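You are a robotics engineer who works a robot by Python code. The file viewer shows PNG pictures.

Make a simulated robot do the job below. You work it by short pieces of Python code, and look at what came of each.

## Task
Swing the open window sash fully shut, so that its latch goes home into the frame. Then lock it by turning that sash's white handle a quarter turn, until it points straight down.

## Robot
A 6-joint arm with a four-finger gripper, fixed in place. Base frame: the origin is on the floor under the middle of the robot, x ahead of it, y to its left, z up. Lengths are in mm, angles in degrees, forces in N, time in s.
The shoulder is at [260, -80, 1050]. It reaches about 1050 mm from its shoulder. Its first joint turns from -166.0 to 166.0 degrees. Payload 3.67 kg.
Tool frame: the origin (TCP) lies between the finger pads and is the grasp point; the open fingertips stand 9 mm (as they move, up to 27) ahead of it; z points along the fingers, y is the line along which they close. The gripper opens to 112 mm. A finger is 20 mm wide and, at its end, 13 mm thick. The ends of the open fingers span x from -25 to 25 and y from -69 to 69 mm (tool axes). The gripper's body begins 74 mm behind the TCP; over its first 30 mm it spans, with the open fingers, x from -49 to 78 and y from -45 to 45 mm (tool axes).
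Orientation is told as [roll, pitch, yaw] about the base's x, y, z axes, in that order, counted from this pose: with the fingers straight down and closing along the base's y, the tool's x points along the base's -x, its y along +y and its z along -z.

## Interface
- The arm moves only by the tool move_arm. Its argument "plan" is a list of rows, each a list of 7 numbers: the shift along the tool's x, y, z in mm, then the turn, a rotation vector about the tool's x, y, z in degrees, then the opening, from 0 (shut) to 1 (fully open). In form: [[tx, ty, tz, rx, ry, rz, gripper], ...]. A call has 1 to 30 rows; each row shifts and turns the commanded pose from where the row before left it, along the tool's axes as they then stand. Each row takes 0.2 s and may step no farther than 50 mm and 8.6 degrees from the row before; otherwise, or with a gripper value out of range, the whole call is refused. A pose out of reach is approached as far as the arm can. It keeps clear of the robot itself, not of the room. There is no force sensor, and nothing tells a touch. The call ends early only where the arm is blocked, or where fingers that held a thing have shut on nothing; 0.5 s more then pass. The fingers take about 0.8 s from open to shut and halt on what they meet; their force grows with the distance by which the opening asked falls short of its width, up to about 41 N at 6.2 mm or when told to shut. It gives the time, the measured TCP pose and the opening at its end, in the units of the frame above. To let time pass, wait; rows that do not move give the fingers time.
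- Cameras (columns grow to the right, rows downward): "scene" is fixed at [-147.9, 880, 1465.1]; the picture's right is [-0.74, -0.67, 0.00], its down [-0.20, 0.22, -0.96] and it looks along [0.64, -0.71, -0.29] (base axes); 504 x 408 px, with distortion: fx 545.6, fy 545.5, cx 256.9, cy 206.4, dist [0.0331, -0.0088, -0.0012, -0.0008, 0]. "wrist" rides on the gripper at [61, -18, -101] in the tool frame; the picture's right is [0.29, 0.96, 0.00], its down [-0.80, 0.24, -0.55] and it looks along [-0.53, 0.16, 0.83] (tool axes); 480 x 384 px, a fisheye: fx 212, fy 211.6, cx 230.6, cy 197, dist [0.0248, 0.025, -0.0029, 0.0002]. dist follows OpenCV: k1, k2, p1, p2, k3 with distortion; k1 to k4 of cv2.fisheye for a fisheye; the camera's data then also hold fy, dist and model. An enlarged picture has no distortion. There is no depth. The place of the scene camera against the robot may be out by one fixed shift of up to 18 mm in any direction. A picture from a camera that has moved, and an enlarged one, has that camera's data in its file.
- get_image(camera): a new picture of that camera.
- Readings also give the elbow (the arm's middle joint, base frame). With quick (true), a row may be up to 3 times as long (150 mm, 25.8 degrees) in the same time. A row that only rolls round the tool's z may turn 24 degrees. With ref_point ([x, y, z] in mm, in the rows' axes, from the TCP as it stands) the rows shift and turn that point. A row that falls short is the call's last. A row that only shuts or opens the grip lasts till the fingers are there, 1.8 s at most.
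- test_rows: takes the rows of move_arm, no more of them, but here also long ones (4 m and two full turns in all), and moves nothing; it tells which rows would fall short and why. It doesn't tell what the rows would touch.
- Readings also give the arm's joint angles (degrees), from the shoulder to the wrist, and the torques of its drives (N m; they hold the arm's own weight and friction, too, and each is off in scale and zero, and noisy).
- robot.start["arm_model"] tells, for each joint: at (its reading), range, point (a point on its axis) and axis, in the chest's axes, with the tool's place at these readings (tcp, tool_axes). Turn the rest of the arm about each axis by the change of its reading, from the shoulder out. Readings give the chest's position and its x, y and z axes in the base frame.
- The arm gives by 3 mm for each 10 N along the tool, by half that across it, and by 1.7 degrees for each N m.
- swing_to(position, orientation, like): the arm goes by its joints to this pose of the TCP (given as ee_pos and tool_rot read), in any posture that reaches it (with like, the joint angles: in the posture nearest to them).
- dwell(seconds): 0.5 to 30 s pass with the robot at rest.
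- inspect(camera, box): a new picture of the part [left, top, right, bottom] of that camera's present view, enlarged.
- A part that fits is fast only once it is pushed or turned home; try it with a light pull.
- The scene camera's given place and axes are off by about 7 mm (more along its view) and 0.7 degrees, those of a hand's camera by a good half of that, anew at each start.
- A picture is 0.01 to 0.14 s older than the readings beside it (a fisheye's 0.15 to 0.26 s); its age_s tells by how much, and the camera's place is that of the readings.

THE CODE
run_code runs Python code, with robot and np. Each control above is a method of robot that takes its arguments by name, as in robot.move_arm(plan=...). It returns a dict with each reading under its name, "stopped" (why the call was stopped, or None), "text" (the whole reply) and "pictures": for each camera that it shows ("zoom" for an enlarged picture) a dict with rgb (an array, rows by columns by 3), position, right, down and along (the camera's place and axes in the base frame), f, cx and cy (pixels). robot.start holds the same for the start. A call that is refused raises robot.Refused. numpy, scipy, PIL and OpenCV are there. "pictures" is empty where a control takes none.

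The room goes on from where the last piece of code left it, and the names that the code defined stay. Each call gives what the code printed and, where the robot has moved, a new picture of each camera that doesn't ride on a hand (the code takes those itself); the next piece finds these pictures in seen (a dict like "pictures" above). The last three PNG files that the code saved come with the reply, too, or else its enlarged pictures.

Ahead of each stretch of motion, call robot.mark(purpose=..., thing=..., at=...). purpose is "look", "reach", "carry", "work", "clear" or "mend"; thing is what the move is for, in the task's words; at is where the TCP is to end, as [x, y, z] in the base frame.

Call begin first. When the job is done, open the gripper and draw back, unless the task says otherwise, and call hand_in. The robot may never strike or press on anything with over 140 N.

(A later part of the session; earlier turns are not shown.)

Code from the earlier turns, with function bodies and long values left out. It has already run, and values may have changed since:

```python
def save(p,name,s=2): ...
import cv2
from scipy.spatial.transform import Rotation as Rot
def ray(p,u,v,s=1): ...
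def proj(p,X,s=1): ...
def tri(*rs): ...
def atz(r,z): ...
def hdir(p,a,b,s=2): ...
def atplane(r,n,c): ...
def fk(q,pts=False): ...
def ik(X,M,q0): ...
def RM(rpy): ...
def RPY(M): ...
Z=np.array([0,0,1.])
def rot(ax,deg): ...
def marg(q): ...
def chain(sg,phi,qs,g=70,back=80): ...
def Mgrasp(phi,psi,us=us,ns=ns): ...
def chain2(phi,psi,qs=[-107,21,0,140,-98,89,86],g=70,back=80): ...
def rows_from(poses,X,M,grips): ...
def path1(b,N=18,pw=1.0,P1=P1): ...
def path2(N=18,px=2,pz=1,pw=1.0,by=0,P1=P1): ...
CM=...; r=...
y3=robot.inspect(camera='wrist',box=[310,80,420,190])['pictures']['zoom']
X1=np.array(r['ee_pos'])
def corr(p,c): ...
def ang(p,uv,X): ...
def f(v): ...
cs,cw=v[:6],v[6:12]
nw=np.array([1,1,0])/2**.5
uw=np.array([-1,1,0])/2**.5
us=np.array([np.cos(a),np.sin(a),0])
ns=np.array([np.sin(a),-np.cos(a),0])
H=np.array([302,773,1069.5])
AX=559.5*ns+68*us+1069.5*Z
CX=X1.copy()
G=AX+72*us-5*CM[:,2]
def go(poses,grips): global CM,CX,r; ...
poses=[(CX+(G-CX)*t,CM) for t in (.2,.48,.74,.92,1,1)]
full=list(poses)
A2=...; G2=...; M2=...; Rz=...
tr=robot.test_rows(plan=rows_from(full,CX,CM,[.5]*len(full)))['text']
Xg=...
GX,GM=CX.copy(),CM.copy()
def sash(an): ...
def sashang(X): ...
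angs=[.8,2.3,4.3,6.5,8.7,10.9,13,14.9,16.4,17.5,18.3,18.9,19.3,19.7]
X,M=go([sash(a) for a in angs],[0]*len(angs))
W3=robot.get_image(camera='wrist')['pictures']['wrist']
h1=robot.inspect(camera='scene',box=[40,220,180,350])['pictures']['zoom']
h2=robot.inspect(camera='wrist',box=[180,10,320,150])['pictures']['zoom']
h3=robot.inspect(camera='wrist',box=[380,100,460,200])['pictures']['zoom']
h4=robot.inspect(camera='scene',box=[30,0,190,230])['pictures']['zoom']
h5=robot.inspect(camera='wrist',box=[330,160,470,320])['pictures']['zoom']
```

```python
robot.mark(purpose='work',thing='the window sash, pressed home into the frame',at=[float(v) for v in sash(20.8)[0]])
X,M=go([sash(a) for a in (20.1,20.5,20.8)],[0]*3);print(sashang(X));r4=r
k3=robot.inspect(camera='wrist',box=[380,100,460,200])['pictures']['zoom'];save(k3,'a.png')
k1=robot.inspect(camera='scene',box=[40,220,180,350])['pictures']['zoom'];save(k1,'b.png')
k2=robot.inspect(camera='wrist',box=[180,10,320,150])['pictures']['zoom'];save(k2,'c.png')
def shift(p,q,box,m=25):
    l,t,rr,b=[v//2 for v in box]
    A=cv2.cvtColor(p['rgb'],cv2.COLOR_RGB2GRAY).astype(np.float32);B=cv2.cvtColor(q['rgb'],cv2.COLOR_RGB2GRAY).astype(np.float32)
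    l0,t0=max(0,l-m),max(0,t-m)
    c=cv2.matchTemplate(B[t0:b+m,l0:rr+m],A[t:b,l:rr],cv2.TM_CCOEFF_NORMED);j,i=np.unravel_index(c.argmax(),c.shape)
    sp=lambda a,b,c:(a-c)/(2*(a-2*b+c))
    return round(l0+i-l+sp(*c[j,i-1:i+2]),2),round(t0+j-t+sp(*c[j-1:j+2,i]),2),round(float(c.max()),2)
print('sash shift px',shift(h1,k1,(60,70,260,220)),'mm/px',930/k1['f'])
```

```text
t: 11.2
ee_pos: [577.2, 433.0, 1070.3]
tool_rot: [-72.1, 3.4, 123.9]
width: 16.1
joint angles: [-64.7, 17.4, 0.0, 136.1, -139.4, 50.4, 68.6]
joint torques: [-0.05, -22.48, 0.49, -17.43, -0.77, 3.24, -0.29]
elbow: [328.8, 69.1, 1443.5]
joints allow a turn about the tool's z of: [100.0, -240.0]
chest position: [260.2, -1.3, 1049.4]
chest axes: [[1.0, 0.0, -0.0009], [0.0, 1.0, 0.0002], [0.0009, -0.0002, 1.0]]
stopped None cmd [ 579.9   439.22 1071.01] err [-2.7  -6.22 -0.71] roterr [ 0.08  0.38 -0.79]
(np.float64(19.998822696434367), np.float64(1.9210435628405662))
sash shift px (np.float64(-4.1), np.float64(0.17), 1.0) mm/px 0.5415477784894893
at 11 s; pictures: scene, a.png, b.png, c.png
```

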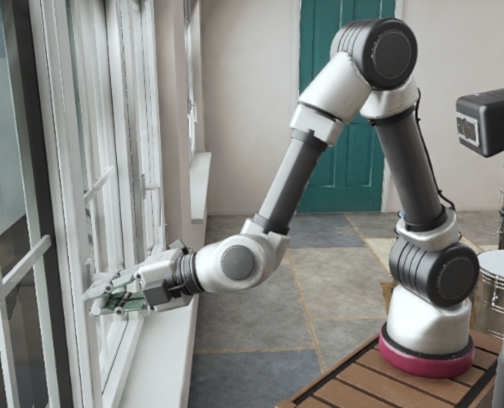

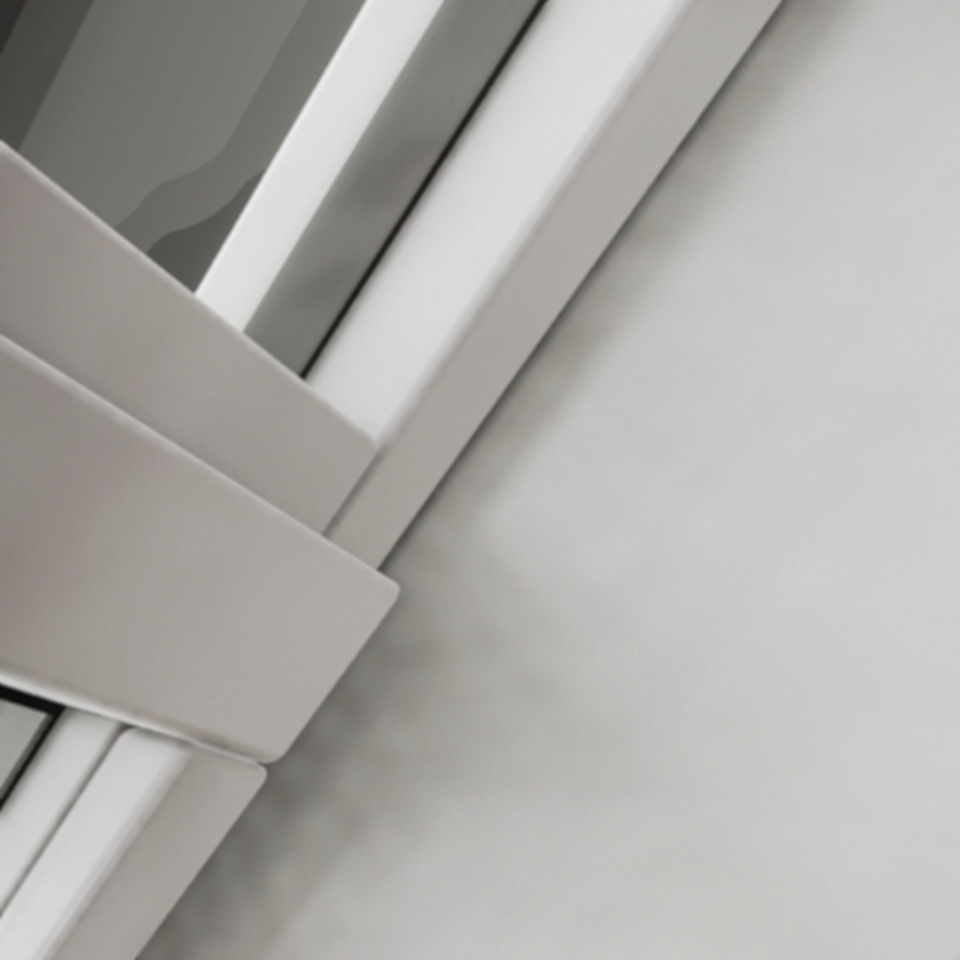

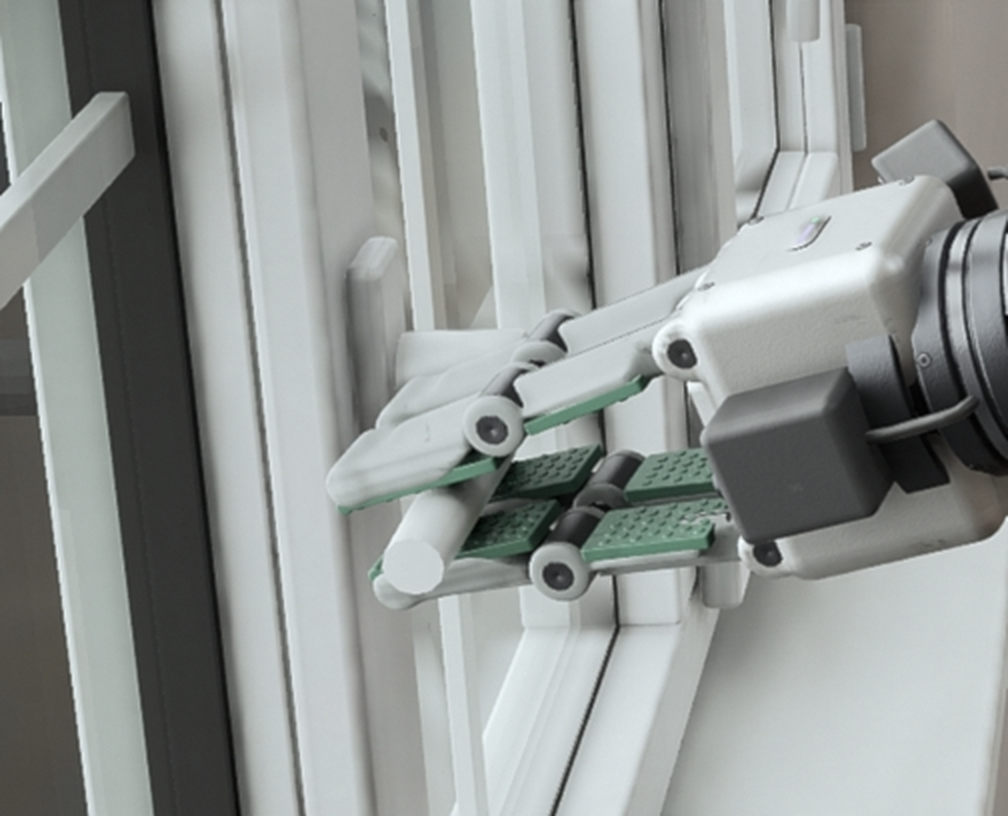

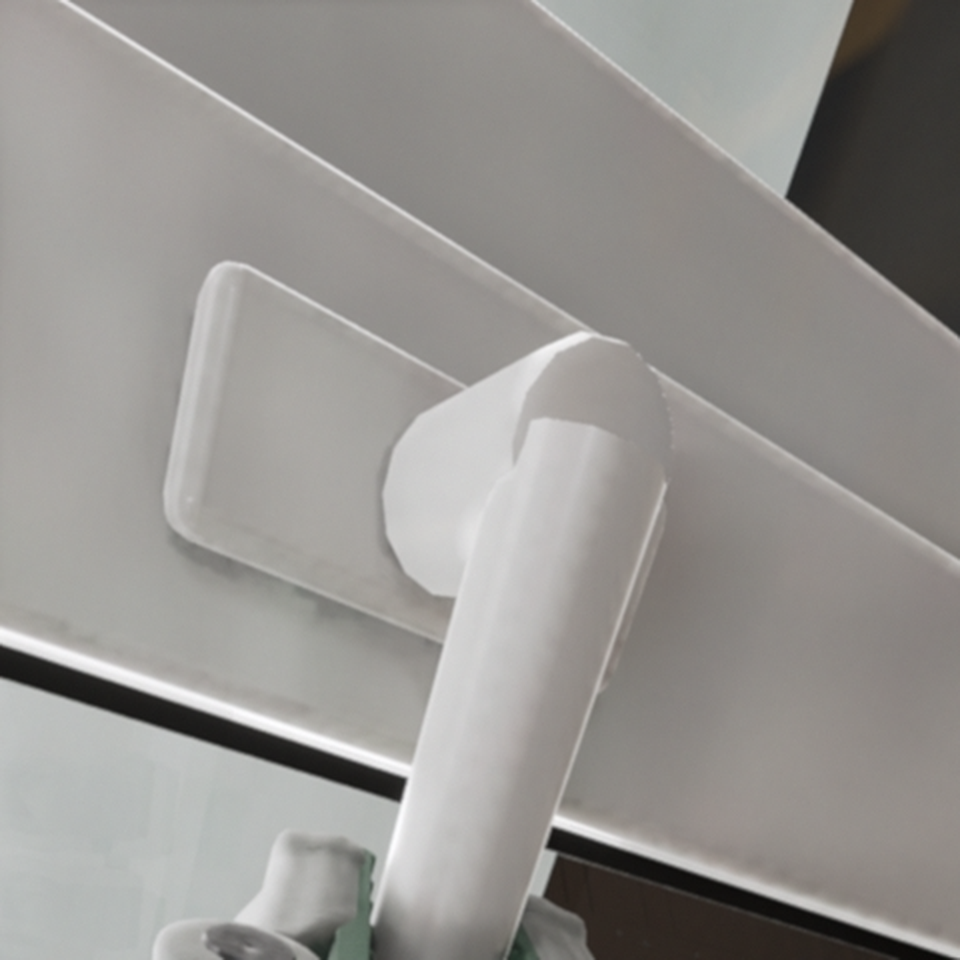

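```python
def plane(p,a,b):
    o,d1=ray(p,*a,2);_,d2=ray(p,*b,2);n=np.cross(d1,d2);n/=np.linalg.norm(n);return n,n@o
def line_at(pls,u0):
    A=np.array([p[0] for p in pls]+[uw]);b=np.array([p[1] for p in pls]+[u0]);X=np.linalg.lstsq(A,b,rcond=None)[0];return X,nw@X
for u0 in (-300,-380):
    print('frame top edge',line_at([plane(corr(y3,cw),(210,0),(164,303)),plane(corr(k3,cw),(692,0),(380,445))],u0))
    print('frame foot',line_at([plane(corr(y3,cw),(271,0),(219,336)),plane(corr(k3,cw),(781,0),(378,568))],u0))
print('sash corner now',[nw@atz(ray(corr(k3,cw),401,589,2),zz) for zz in (672,675,678)])
m1=robot.inspect(camera='scene',box=[105,265,175,335])['pictures']['zoom'];save(m1,'a.png')
m2=robot.inspect(camera='scene',box=[105,160,175,250])['pictures']['zoom'];save(m2,'b.png')
print(m1['f'],m2['f'])
```

```text
frame top edge (array([769.45, 345.19, 669.6 ]), np.float64(788.1669903627571))
frame foot (array([768.26, 344.  , 624.57]), np.float64(786.4893649557467))
frame top edge (array([823.57, 286.17, 674.36]), np.float64(784.7050835007063))
frame foot (array([824.15, 286.75, 626.35]), np.float64(785.5292249132134))
sash corner now [np.float64(762.8194201562051), np.float64(761.8424880767946), np.float64(760.8655559973839)]
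3188.7 2478.8
at 11 s; pictures: a.png, b.png
```

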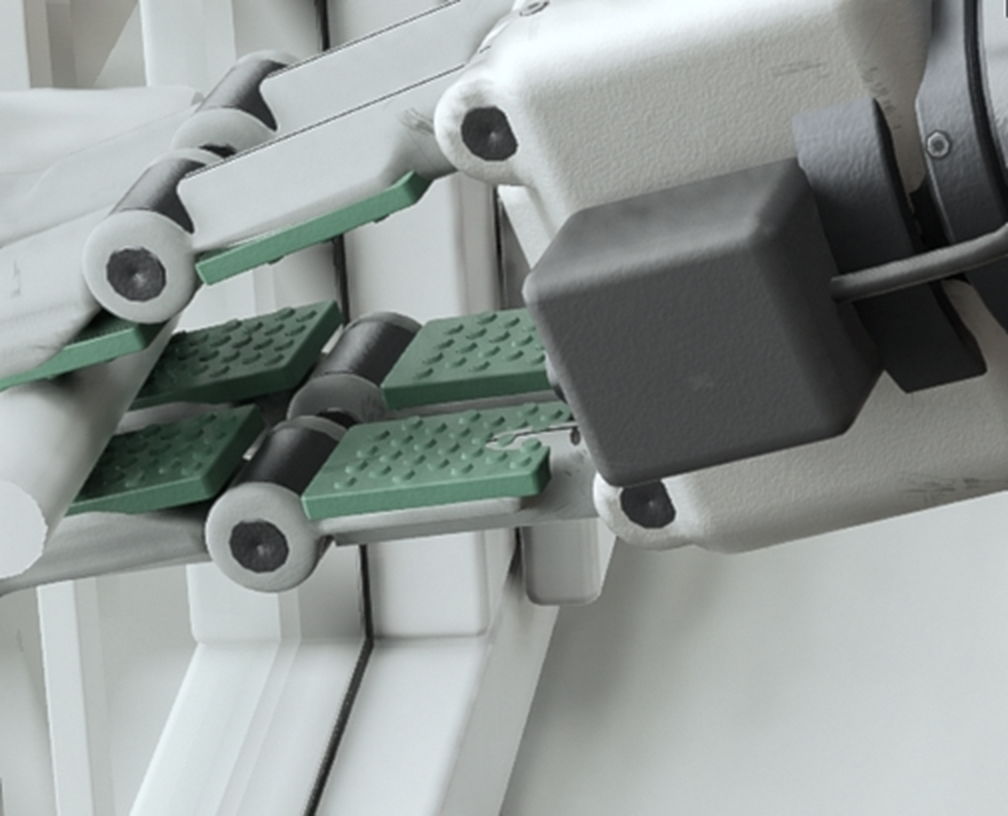

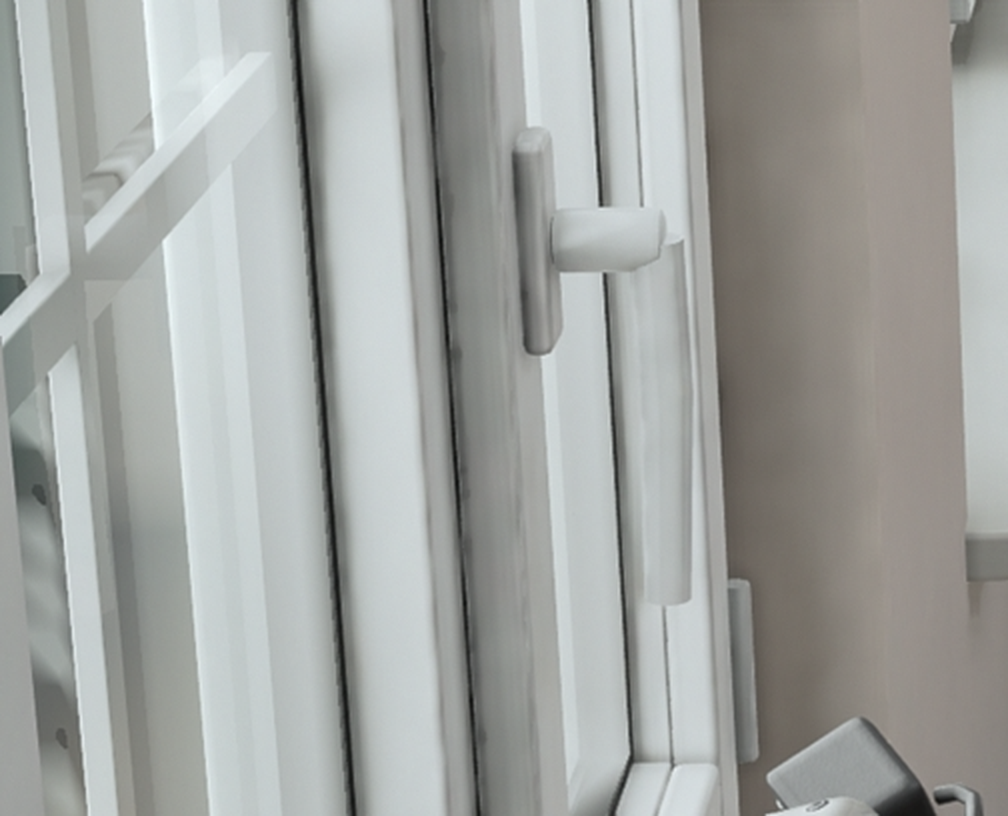

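```python
X,M=go([sash(a) for a in (21.2,21.6)],[0]*2);print(sashang(X));r5=r
n3=robot.inspect(camera='wrist',box=[380,100,460,200])['pictures']['zoom'];save(n3,'a.png')
n1=robot.inspect(camera='scene',box=[40,220,180,350])['pictures']['zoom'];save(n1,'b.png')
n2=robot.inspect(camera='wrist',box=[180,10,320,150])['pictures']['zoom'];save(n2,'c.png')
print('sash shift px',shift(h1,n1,(60,70,260,220)),'slip',shift(k2,n2,(150,250,680,620)))
```

```text
t: 11.9
ee_pos: [577.3, 433.0, 1070.2]
tool_rot: [-72.0, 3.3, 124.4]
width: 16.1
joint angles: [-64.4, 17.5, 0.0, 135.9, -140.2, 50.1, 68.9]
joint torques: [2.41, -21.49, 0.67, -20.65, -0.5, 3.46, -0.42]
elbow: [331.3, 67.9, 1439.2]
joints allow a turn about the tool's z of: [100.0, -240.0]
chest position: [259.8, -2.0, 1048.7]
chest axes: [[1.0, -0.0001, -0.0004], [0.0001, 1.0, 0.001], [0.0004, -0.001, 1.0]]
stopped None cmd [ 584.54  443.13 1071.01] err [ -7.24 -10.13  -0.81] roterr [ 0.1   0.52 -1.09]
(np.float64(20.00900262130026), np.float64(1.9839650294682087))
sash shift px (np.float64(-4.1), np.float64(0.17), 1.0) slip (np.float64(0.35), np.float64(-0.35), 0.99)
at 12 s; pictures: scene, a.png, b.png, c.png
```

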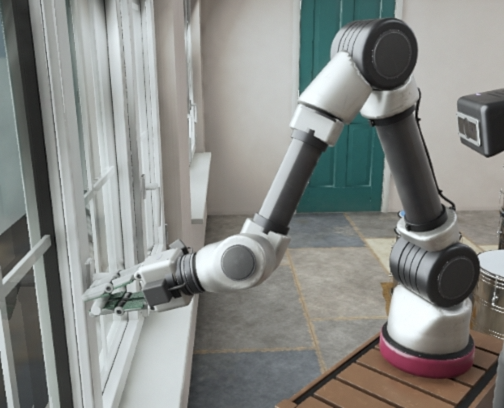

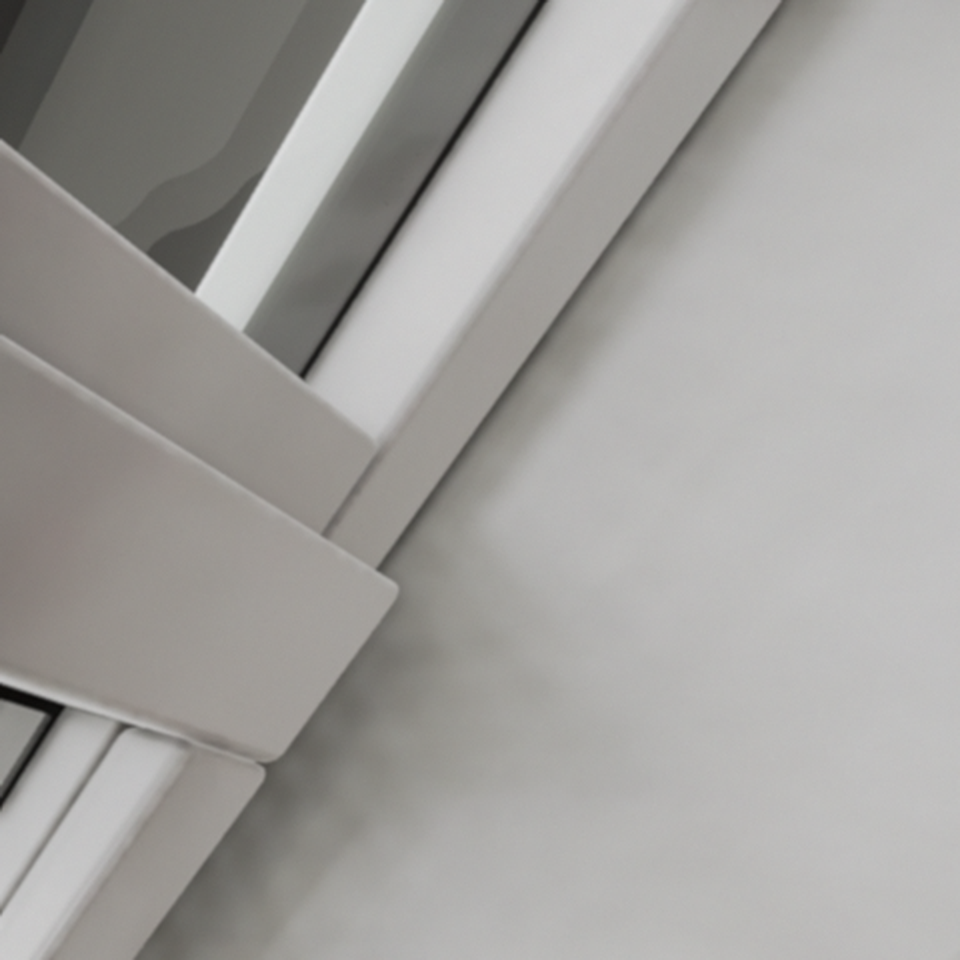

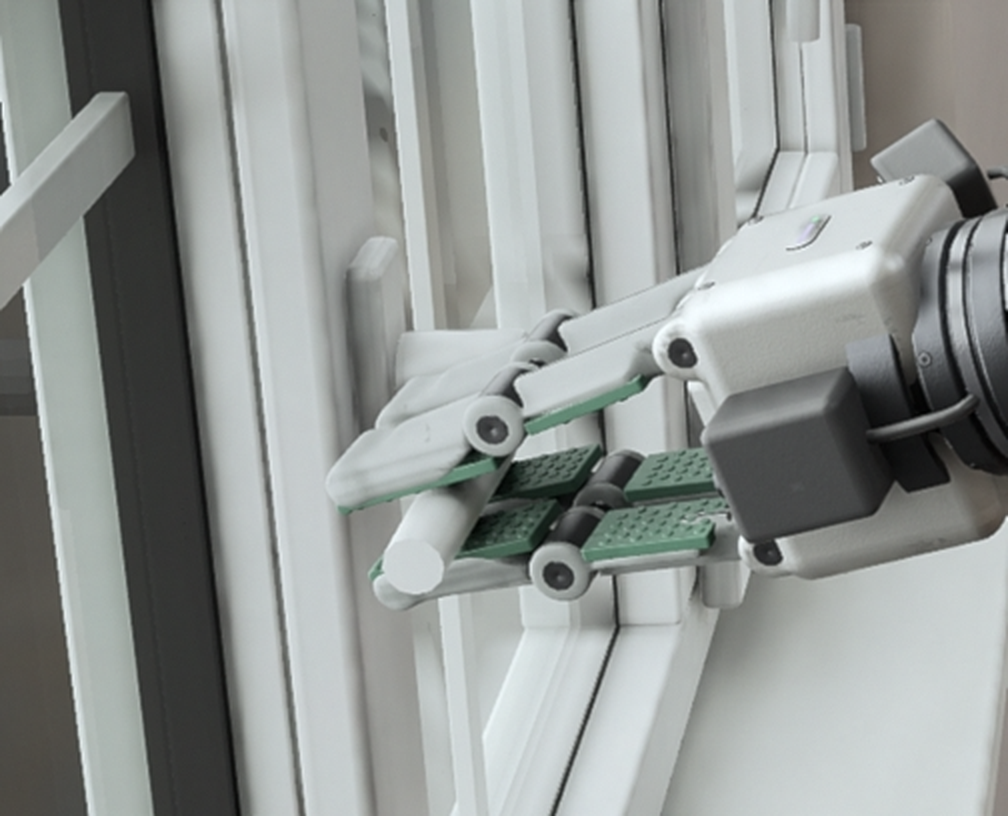

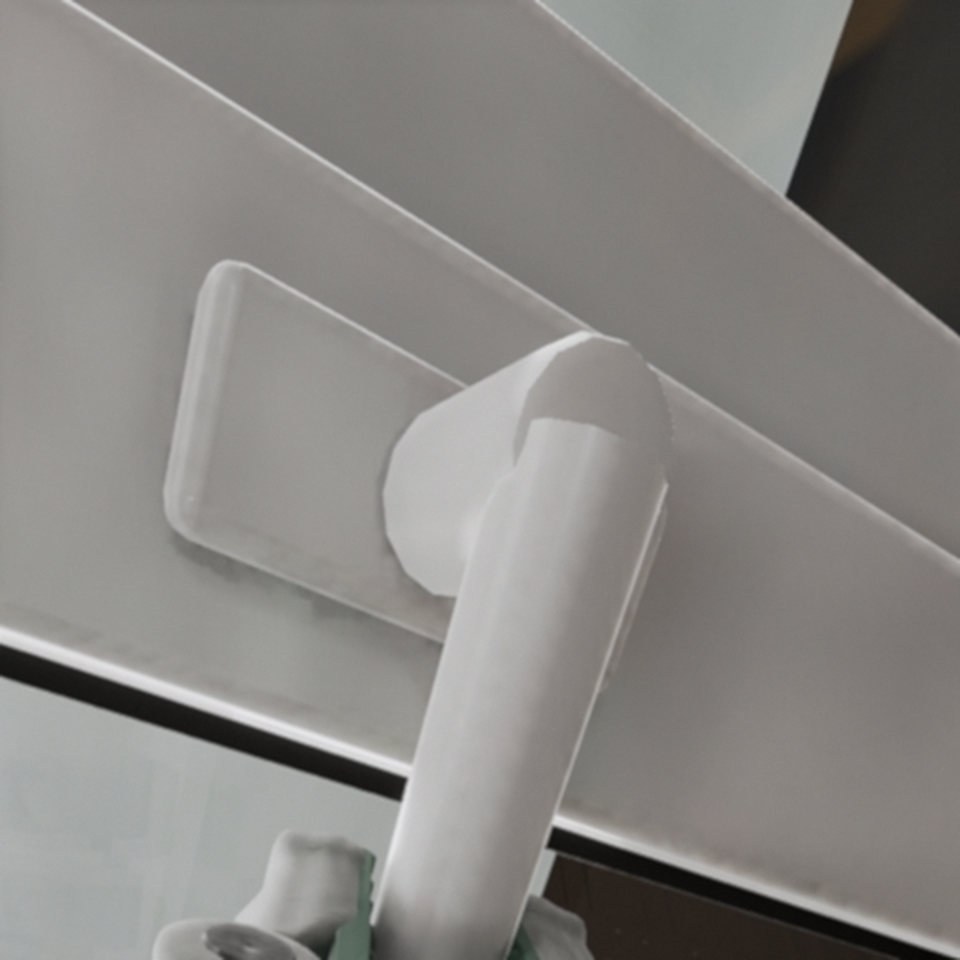

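```python
Rz=rot(Z,20.0);A2=H+Rz@(AX-H);nn=Rz@ns;uu=Rz@us
n2c=corr(n2,cw)
print(proj(n2c,[A2,A2+30*nn],2))
for uv,dd in [((592,425),0),((460,497),30)]:
    Xa=atplane(ray(n2c,*uv,2),nn,nn@A2+dd);print((Xa-A2)@uu,(Xa-A2)[2])
SX,SM=sash(20.0)
print('meas-cmd along u',(X-SX)@uu,'z',(X-SX)[2],'n',(X-SX)@nn)
def turn(an,press=4):
    Rh=rot(nn,-an);return (A2+Rh@(SX-A2)+press*nn,Rh@SM)
full=[turn(a) for a in (0,20,40,60,80,94)]
print(robot.test_rows(plan=rows_from(full,CX,CM,[0]*6))['text'])
```

```text
[[573.38 474.19]
 [445.46 513.86]]
-4.4423161808415 -0.38743760962142915
-2.3728705933778995 -1.3477976073722857
meas-cmd along u -3.152787938609613 z -0.8113211581689939 n -0.20419315359781023
every row is in reach
at 12 s; pictures: scene
```

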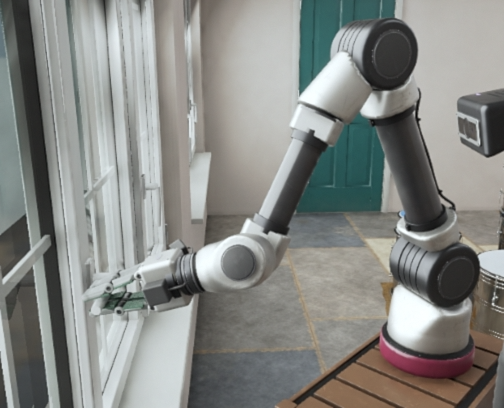

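```python
off=-2.0*uu-0.6*Z;A2=A2+off;SX=SX+off
def hang(X,M):
    a=SX-A2;b=X-A2
    f=lambda v:np.degrees(np.arctan2(-v[2],v@uu))
    return f(b)-f(a),-np.degrees(Rot.from_matrix(M@SM.T).as_rotvec())@nn,np.hypot(b[2],b@uu)-np.hypot(a[2],a@uu)
robot.mark(purpose='work',thing="the sash's white handle, a quarter turn down",at=[float(v) for v in turn(90)[0]])
X,M=go([turn(1,7),turn(5,5),turn(10,5)],[0]*3);hh=hang(X,M);print(hh)
if hh[0]>6.5 and not r['stopped']:
    angs=[14,20,27,34,41,48,55,62,69,76,82,87,90]
    X,M=go([turn(a,5 if a<60 else 5-3*(a-60)/30) for a in angs],[0]*len(angs));print(hang(X,M))
W4=robot.get_image(camera='wrist')['pictures']['wrist'];save(W4,'w.png')
o1=robot.inspect(camera='scene',box=[40,220,180,350])['pictures']['zoom'];save(o1,'a.png')
o2=robot.inspect(camera='wrist',box=[180,10,320,150])['pictures']['zoom'];save(o2,'b.png')
print('sash shift px',shift(h1,o1,(60,70,260,220)))
```

```text
t: 12.8
ee_pos: [577.7, 434.2, 1062.6]
tool_rot: [-74.4, 10.4, 123.1]
width: 17.3
joint angles: [-66.3, 20.0, 0.0, 136.3, -136.9, 56.3, 62.6]
joint torques: [2.59, -14.58, 0.68, -7.84, 0.23, 0.82, -1.71]
elbow: [333.4, 85.8, 1436.1]
joints allow a turn about the tool's z of: [110.0, -230.0]
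chest position: [261.4, -0.3, 1047.8]
chest axes: [[1.0, 0.0, -0.0006], [0.0, 1.0, 0.0001], [0.0006, -0.0001, 1.0]]
stopped None cmd [ 580.76  436.9  1057.71] err [-3.06 -2.7   4.89] roterr [ 2.61  1.65 -0.46]
(np.float64(6.157016881966691), np.float64(6.98310996466281), np.float64(-0.32926244585156894))
sash shift px (np.float64(-4.09), np.float64(0.17), 1.0)
at 13 s; pictures: scene, w.png, a.png, b.png
```

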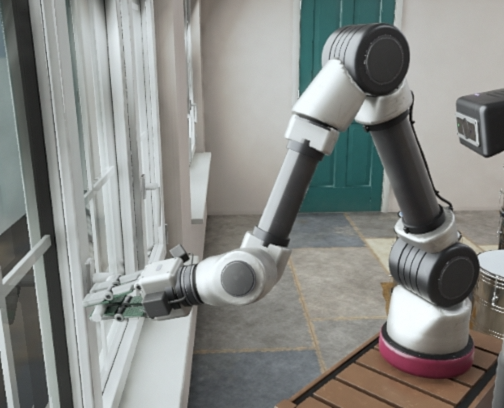

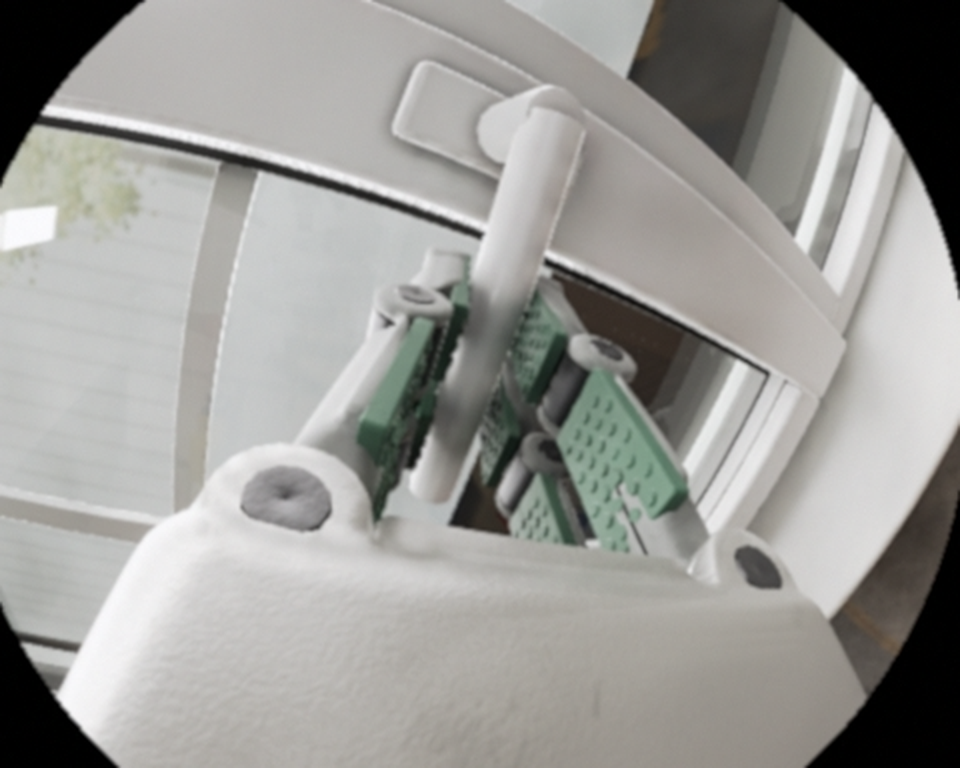

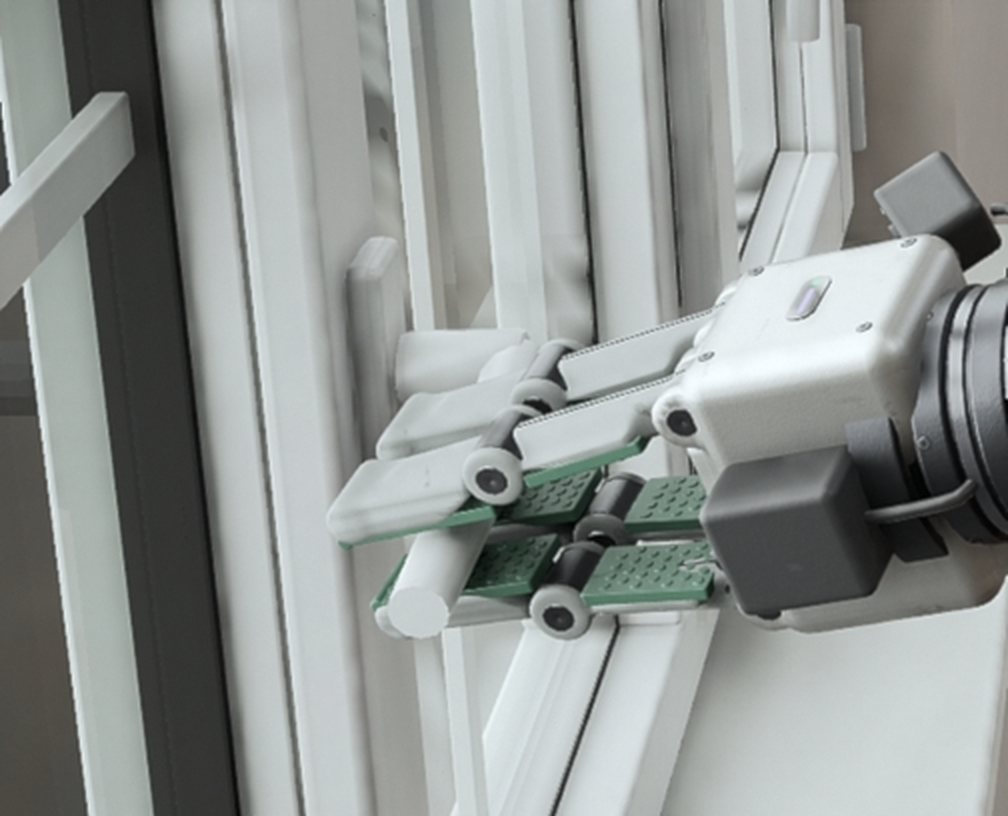

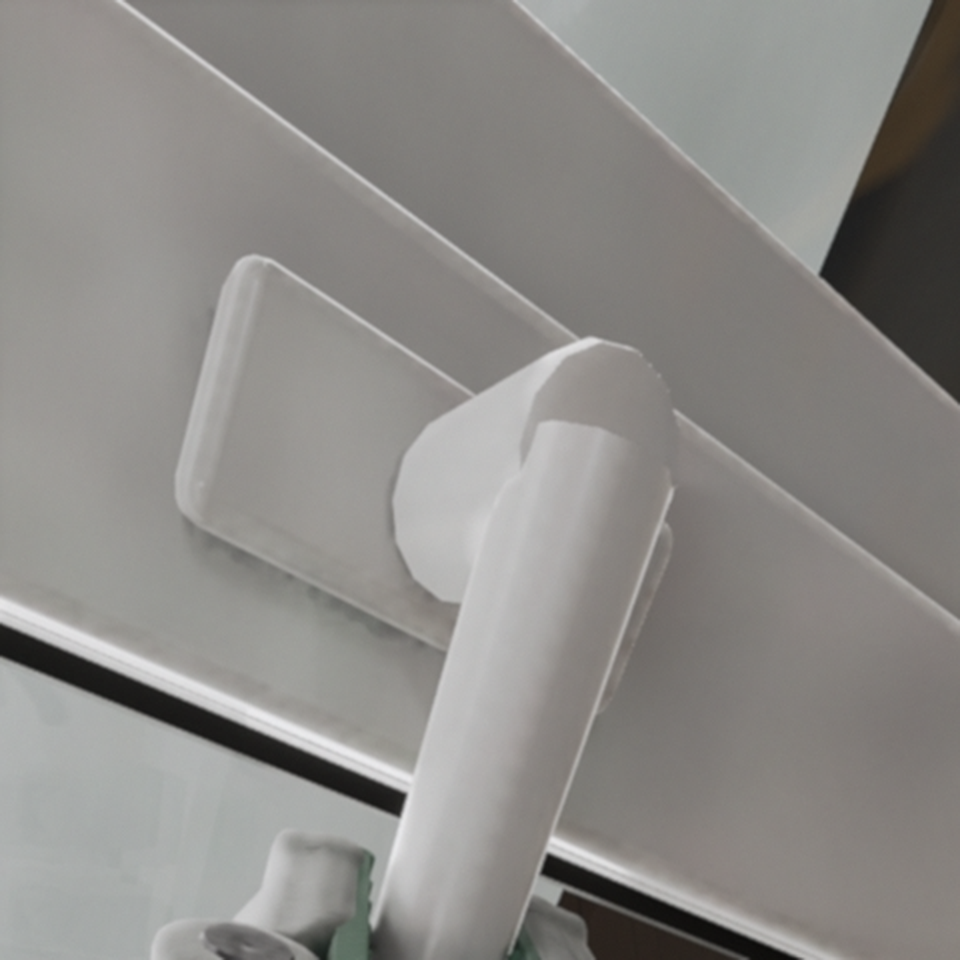

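```python
r6=r
p1=robot.inspect(camera='scene',box=[75,240,145,308])['pictures']['zoom'];save(p1,'a.png')
p2=robot.inspect(camera='scene',box=[110,160,180,228])['pictures']['zoom'];save(p2,'b.png')
p3=robot.inspect(camera='scene',box=[80,140,230,408])['pictures']['zoom'];save(p3,'c.png')
```

```text
at 13 s; pictures: a.png, b.png, c.png
```

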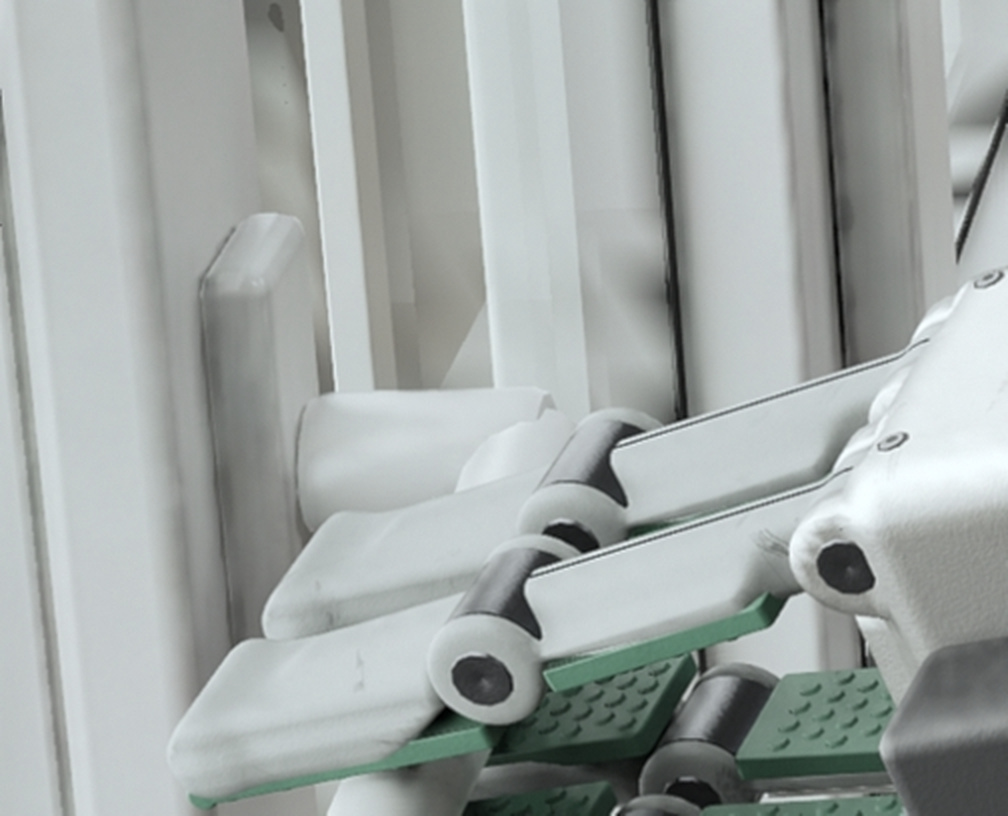

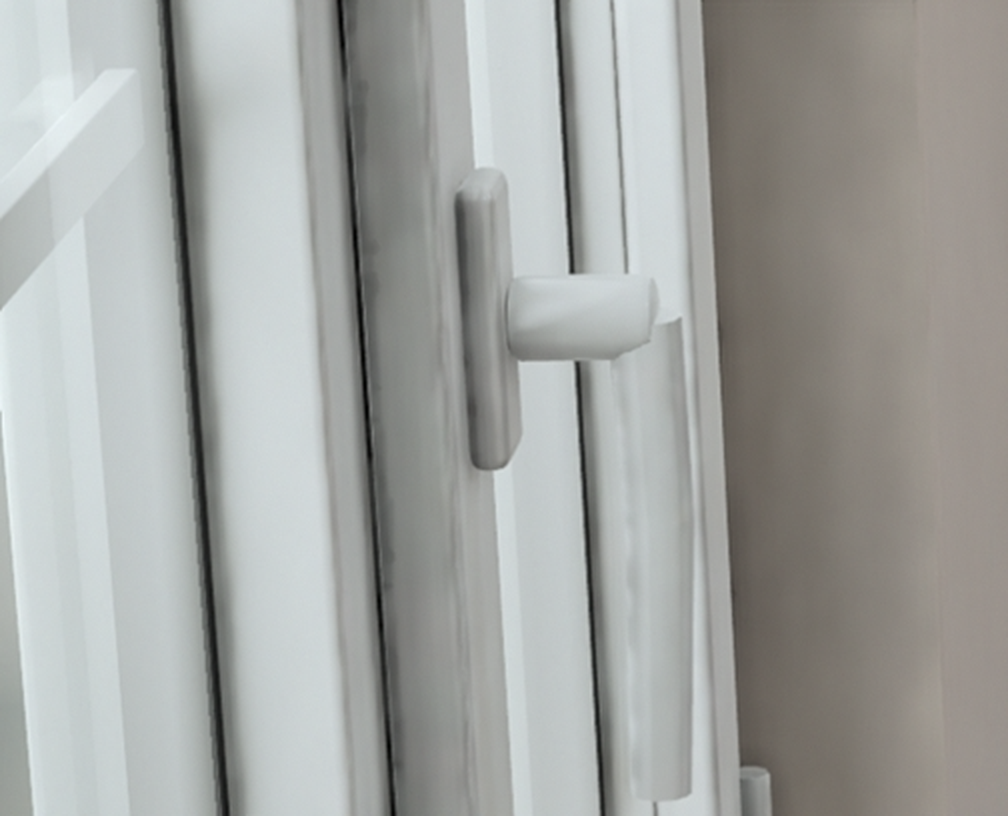

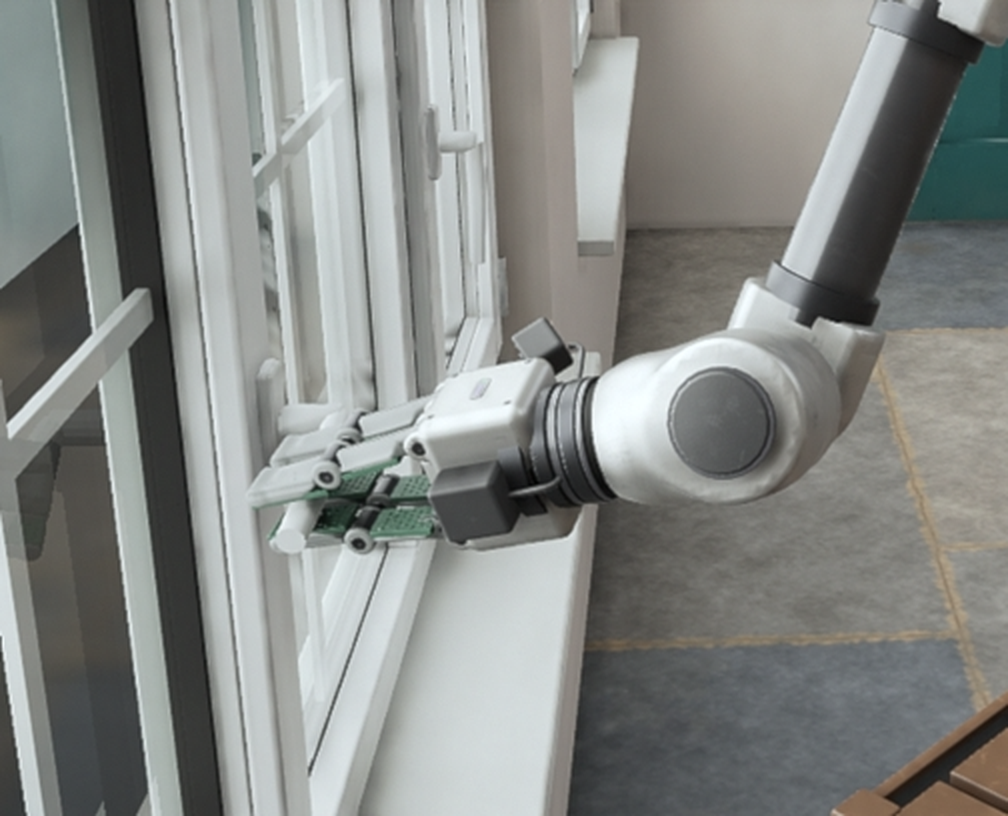

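```python
p1c,p2c,p3c=[corr(p,cs) for p in (p1,p2,p3)]
ds=[hdir(p3c,(356,815),(437,545)),hdir(p3c,(545,815),(580,520)),hdir(p3c,(308,775),(386,552)),hdir(p3c,(570,815),(628,232))]
print([round(d[1],2) for d in ds], 'our muntin',hdir(p3c,(10,420),(137,290))[1],hdir(corr(o1,cs),(0,205),(100,94))[1])
for (ua,ub,zz) in [((255,252),(484,183),1105.5),((325,394),(520,276),1080.5),((540,388),(648,275),1080.5)]:
    Pa=atz(ray(p1c,*ua,2),zz);Pb=atz(ray(p2c,*ub,2),zz);d=Pa-Pb
    print(Pa,Pb,np.degrees(np.arctan2(d[1],d[0])),nw@Pa,nw@Pb)
```

```text
[np.float64(134.83), np.float64(135.19), np.float64(135.07), np.float64(135.06)] our muntin 134.38970897181858 135.84981777183125
[ 645.34  416.71 1105.5 ] [1095.02  -32.32 1105.5 ] 135.04098748722578 750.986641409141 751.4412453410035
[ 646.83  406.93 1080.5 ] [1098.75  -43.8  1080.5 ] 135.07547261508367 745.1224876471938 745.9632429143398
[ 626.02  385.26 1080.5 ] [1077.27  -64.66 1080.5 ] 135.08468524288907 715.0818027731738 716.023631109456
at 13 s; pictures: none, as the robot has not moved
```

```python
X,M=go([turn(13,4)],[0]);hh=hang(X,M);print(hh)
if hh[0]>8.2 and not r['stopped']:
    angs=[17,22,28,34,40,46,52,58,64,70,76,81,86,90]
    X,M=go([turn(a,4 if a<60 else 4-2*(a-60)/30) for a in angs],[0]*len(angs));print(hang(X,M))
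W4=robot.get_image(camera='wrist')['pictures']['wrist'];save(W4,'w.png')
o1=robot.inspect(camera='scene',box=[40,220,180,350])['pictures']['zoom'];save(o1,'a.png')
o2=robot.inspect(camera='wrist',box=[180,10,320,150])['pictures']['zoom'];save(o2,'b.png')
print('sash shift px',shift(h1,o1,(60,70,260,220)))
```

```text
t: 13.3
ee_pos: [578.1, 433.8, 1058.2]
tool_rot: [-74.7, 12.9, 122.9]
width: 17.3
joint angles: [-66.8, 20.8, 0.0, 136.2, -136.1, 57.7, 60.3]
joint torques: [2.61, -15.77, 0.39, -7.11, 0.12, 0.97, -1.74]
elbow: [335.5, 93.9, 1431.3]
joints allow a turn about the tool's z of: [110.0, -230.0]
chest position: [261.4, -0.3, 1047.8]
chest axes: [[1.0, 0.0, -0.0007], [0.0, 1.0, 0.0], [0.0007, 0.0, 1.0]]
stopped None cmd [ 580.54  435.71 1053.95] err [-2.44 -1.91  4.25] roterr [ 2.82  2.14 -0.58]
(np.float64(9.654654235174668), np.float64(9.491324653815061), np.float64(-0.3762024936276305))
t: 16.6
ee_pos: [624.2, 387.4, 995.6]
tool_rot: [-165.2, 78.0, 42.0]
width: 17.3
joint angles: [-57.8, 44.1, 0.0, 137.4, -149.0, 103.0, 3.9]
joint torques: [7.96, -28.17, 0.53, -3.63, 3.16, 1.43, -1.65]
elbow: [432.3, 196.0, 1327.3]
joints allow a turn about the tool's z of: [170.0, -170.0]
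chest position: [260.8, 1.7, 1049.2]
chest axes: [[1.0, 0.0001, -0.0009], [-0.0001, 1.0, -0.0012], [0.0009, 0.0012, 1.0]]
stopped None cmd [628.6  384.81 995.88] err [-4.4   2.59 -0.28] roterr [2.74 1.53 0.51]
(np.float64(86.15311945816312), np.float64(86.97863025808303), np.float64(0.5528464477288111))
sash shift px (np.float64(-4.09), np.float64(0.17), 1.0)
at 17 s; pictures: scene, w.png, a.png, b.png
```

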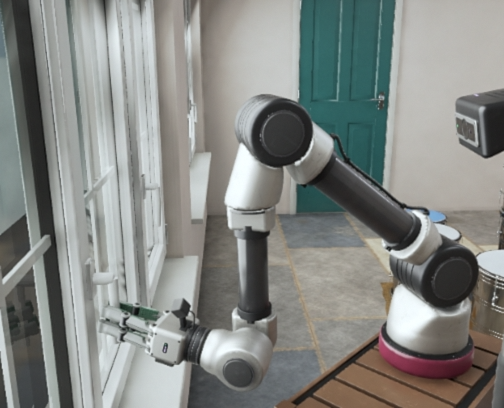

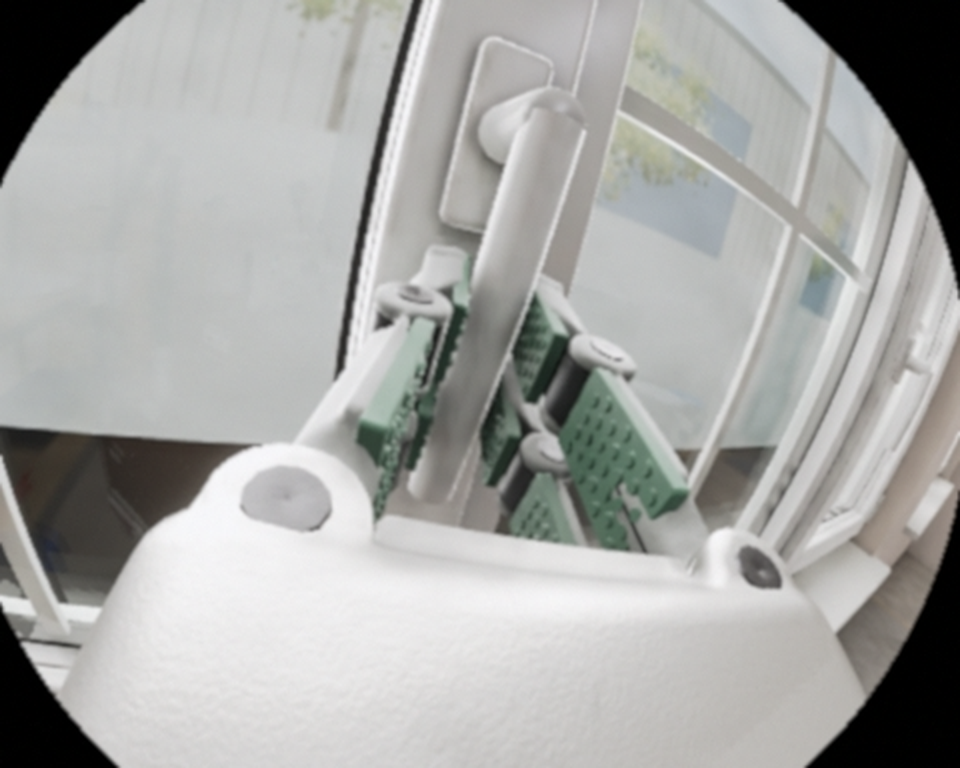

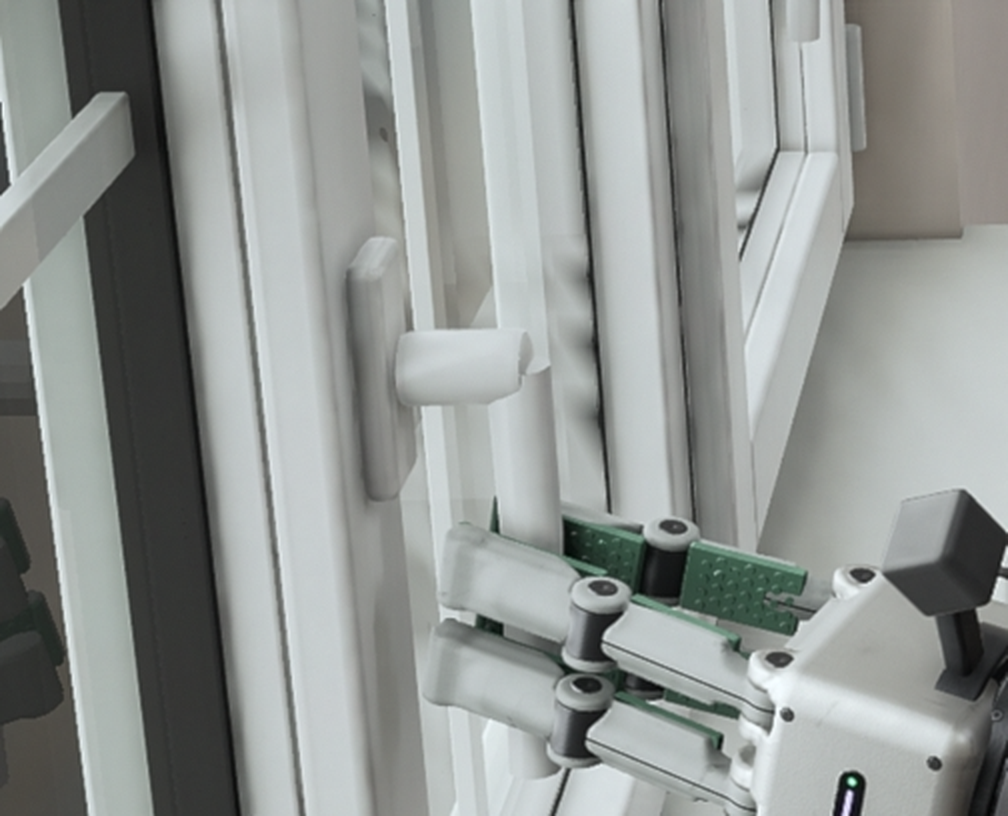

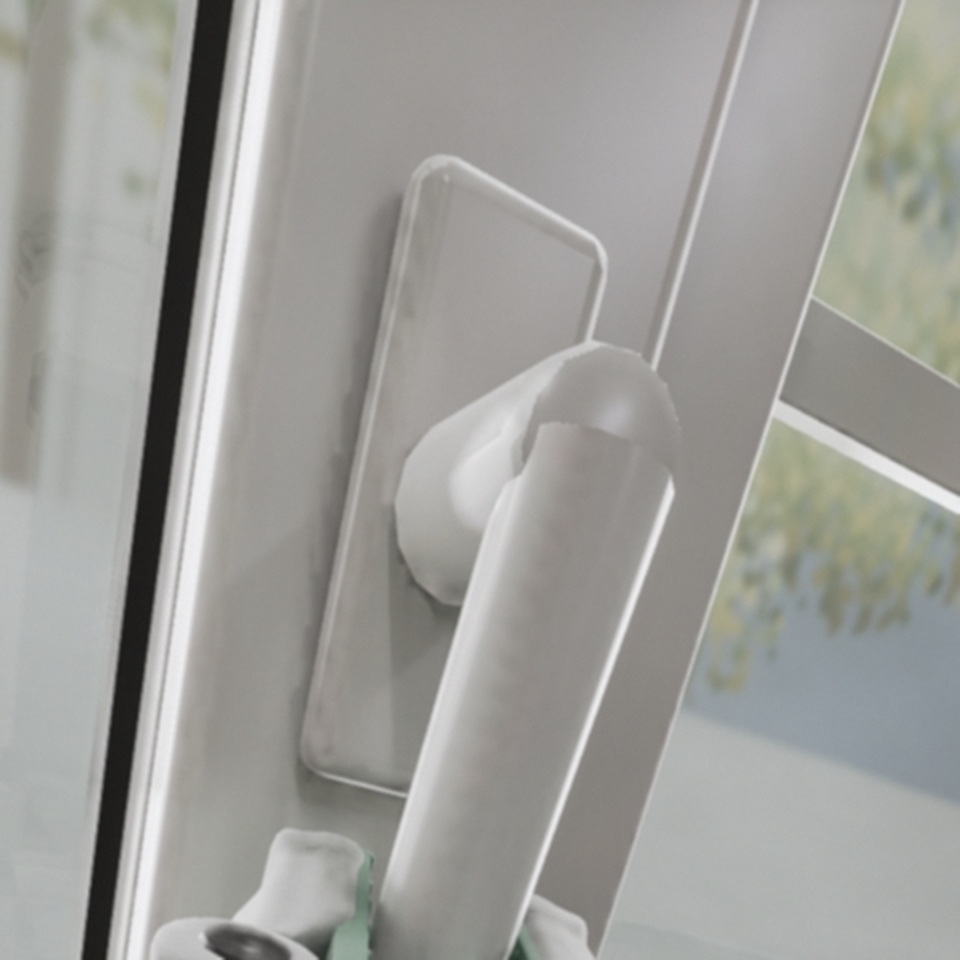

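```python
def lean(p,a,b,dd):
    Pa=atplane(ray(p,*a,2),nn,nn@A2+dd);Pb=atplane(ray(p,*b,2),nn,nn@A2+dd);d=Pb-Pa
    return round(float(np.degrees(np.arctan2(-d[2],d@uu))),2)
o2c=corr(o2,cw);W4c=corr(W4,cw)
print('edges',lean(o2c,(905,0),(602,950),60),lean(o2c,(232,0),(106,958),70),lean(o2c,(403,195),(302,750),38))
print('lever',lean(o2c,(582,520),(463,890),0),lean(W4c,(553,117),(430,492),0))
for a in (94,95):
    print(robot.test_rows(plan=rows_from([turn(a,1)],CX,CM,[0]))['text'])
```

```text
edges 90.07 90.02 90.59
lever 86.2 85.45
every row is in reach
every row is in reach
at 17 s; pictures: scene
```

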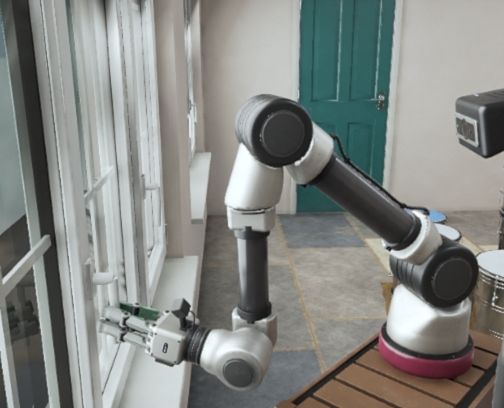

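```python
X,M=go([turn(92.5,1.5),turn(94.3,1)],[0,0]);print(hang(X,M))
W5=robot.get_image(camera='wrist')['pictures']['wrist'];save(W5,'w.png')
q2=robot.inspect(camera='wrist',box=[150,20,330,260])['pictures']['zoom'];save(q2,'b.png')
```

```text
t: 17.2
ee_pos: [627.9, 383.3, 993.7]
tool_rot: [176.5, 77.2, 24.2]
width: 17.3
joint angles: [-56.4, 44.9, 0.0, 137.3, -151.1, 104.9, 0.3]
joint torques: [6.91, -27.0, 0.66, -3.75, 3.38, 1.41, -1.6]
elbow: [440.3, 191.9, 1320.1]
joints allow a turn about the tool's z of: [170.0, -170.0]
chest position: [260.8, 1.5, 1049.2]
chest axes: [[1.0, 0.0001, -0.0009], [-0.0001, 1.0, -0.0011], [0.0009, 0.0011, 1.0]]
stopped None cmd [631.77 380.23 995.98] err [-3.87  3.07 -2.28] roterr [2.9  1.8  0.65]
(np.float64(90.46993120257743), np.float64(90.9702155714224), np.float64(2.175040326589766))
at 17 s; pictures: scene, w.png, b.png
```

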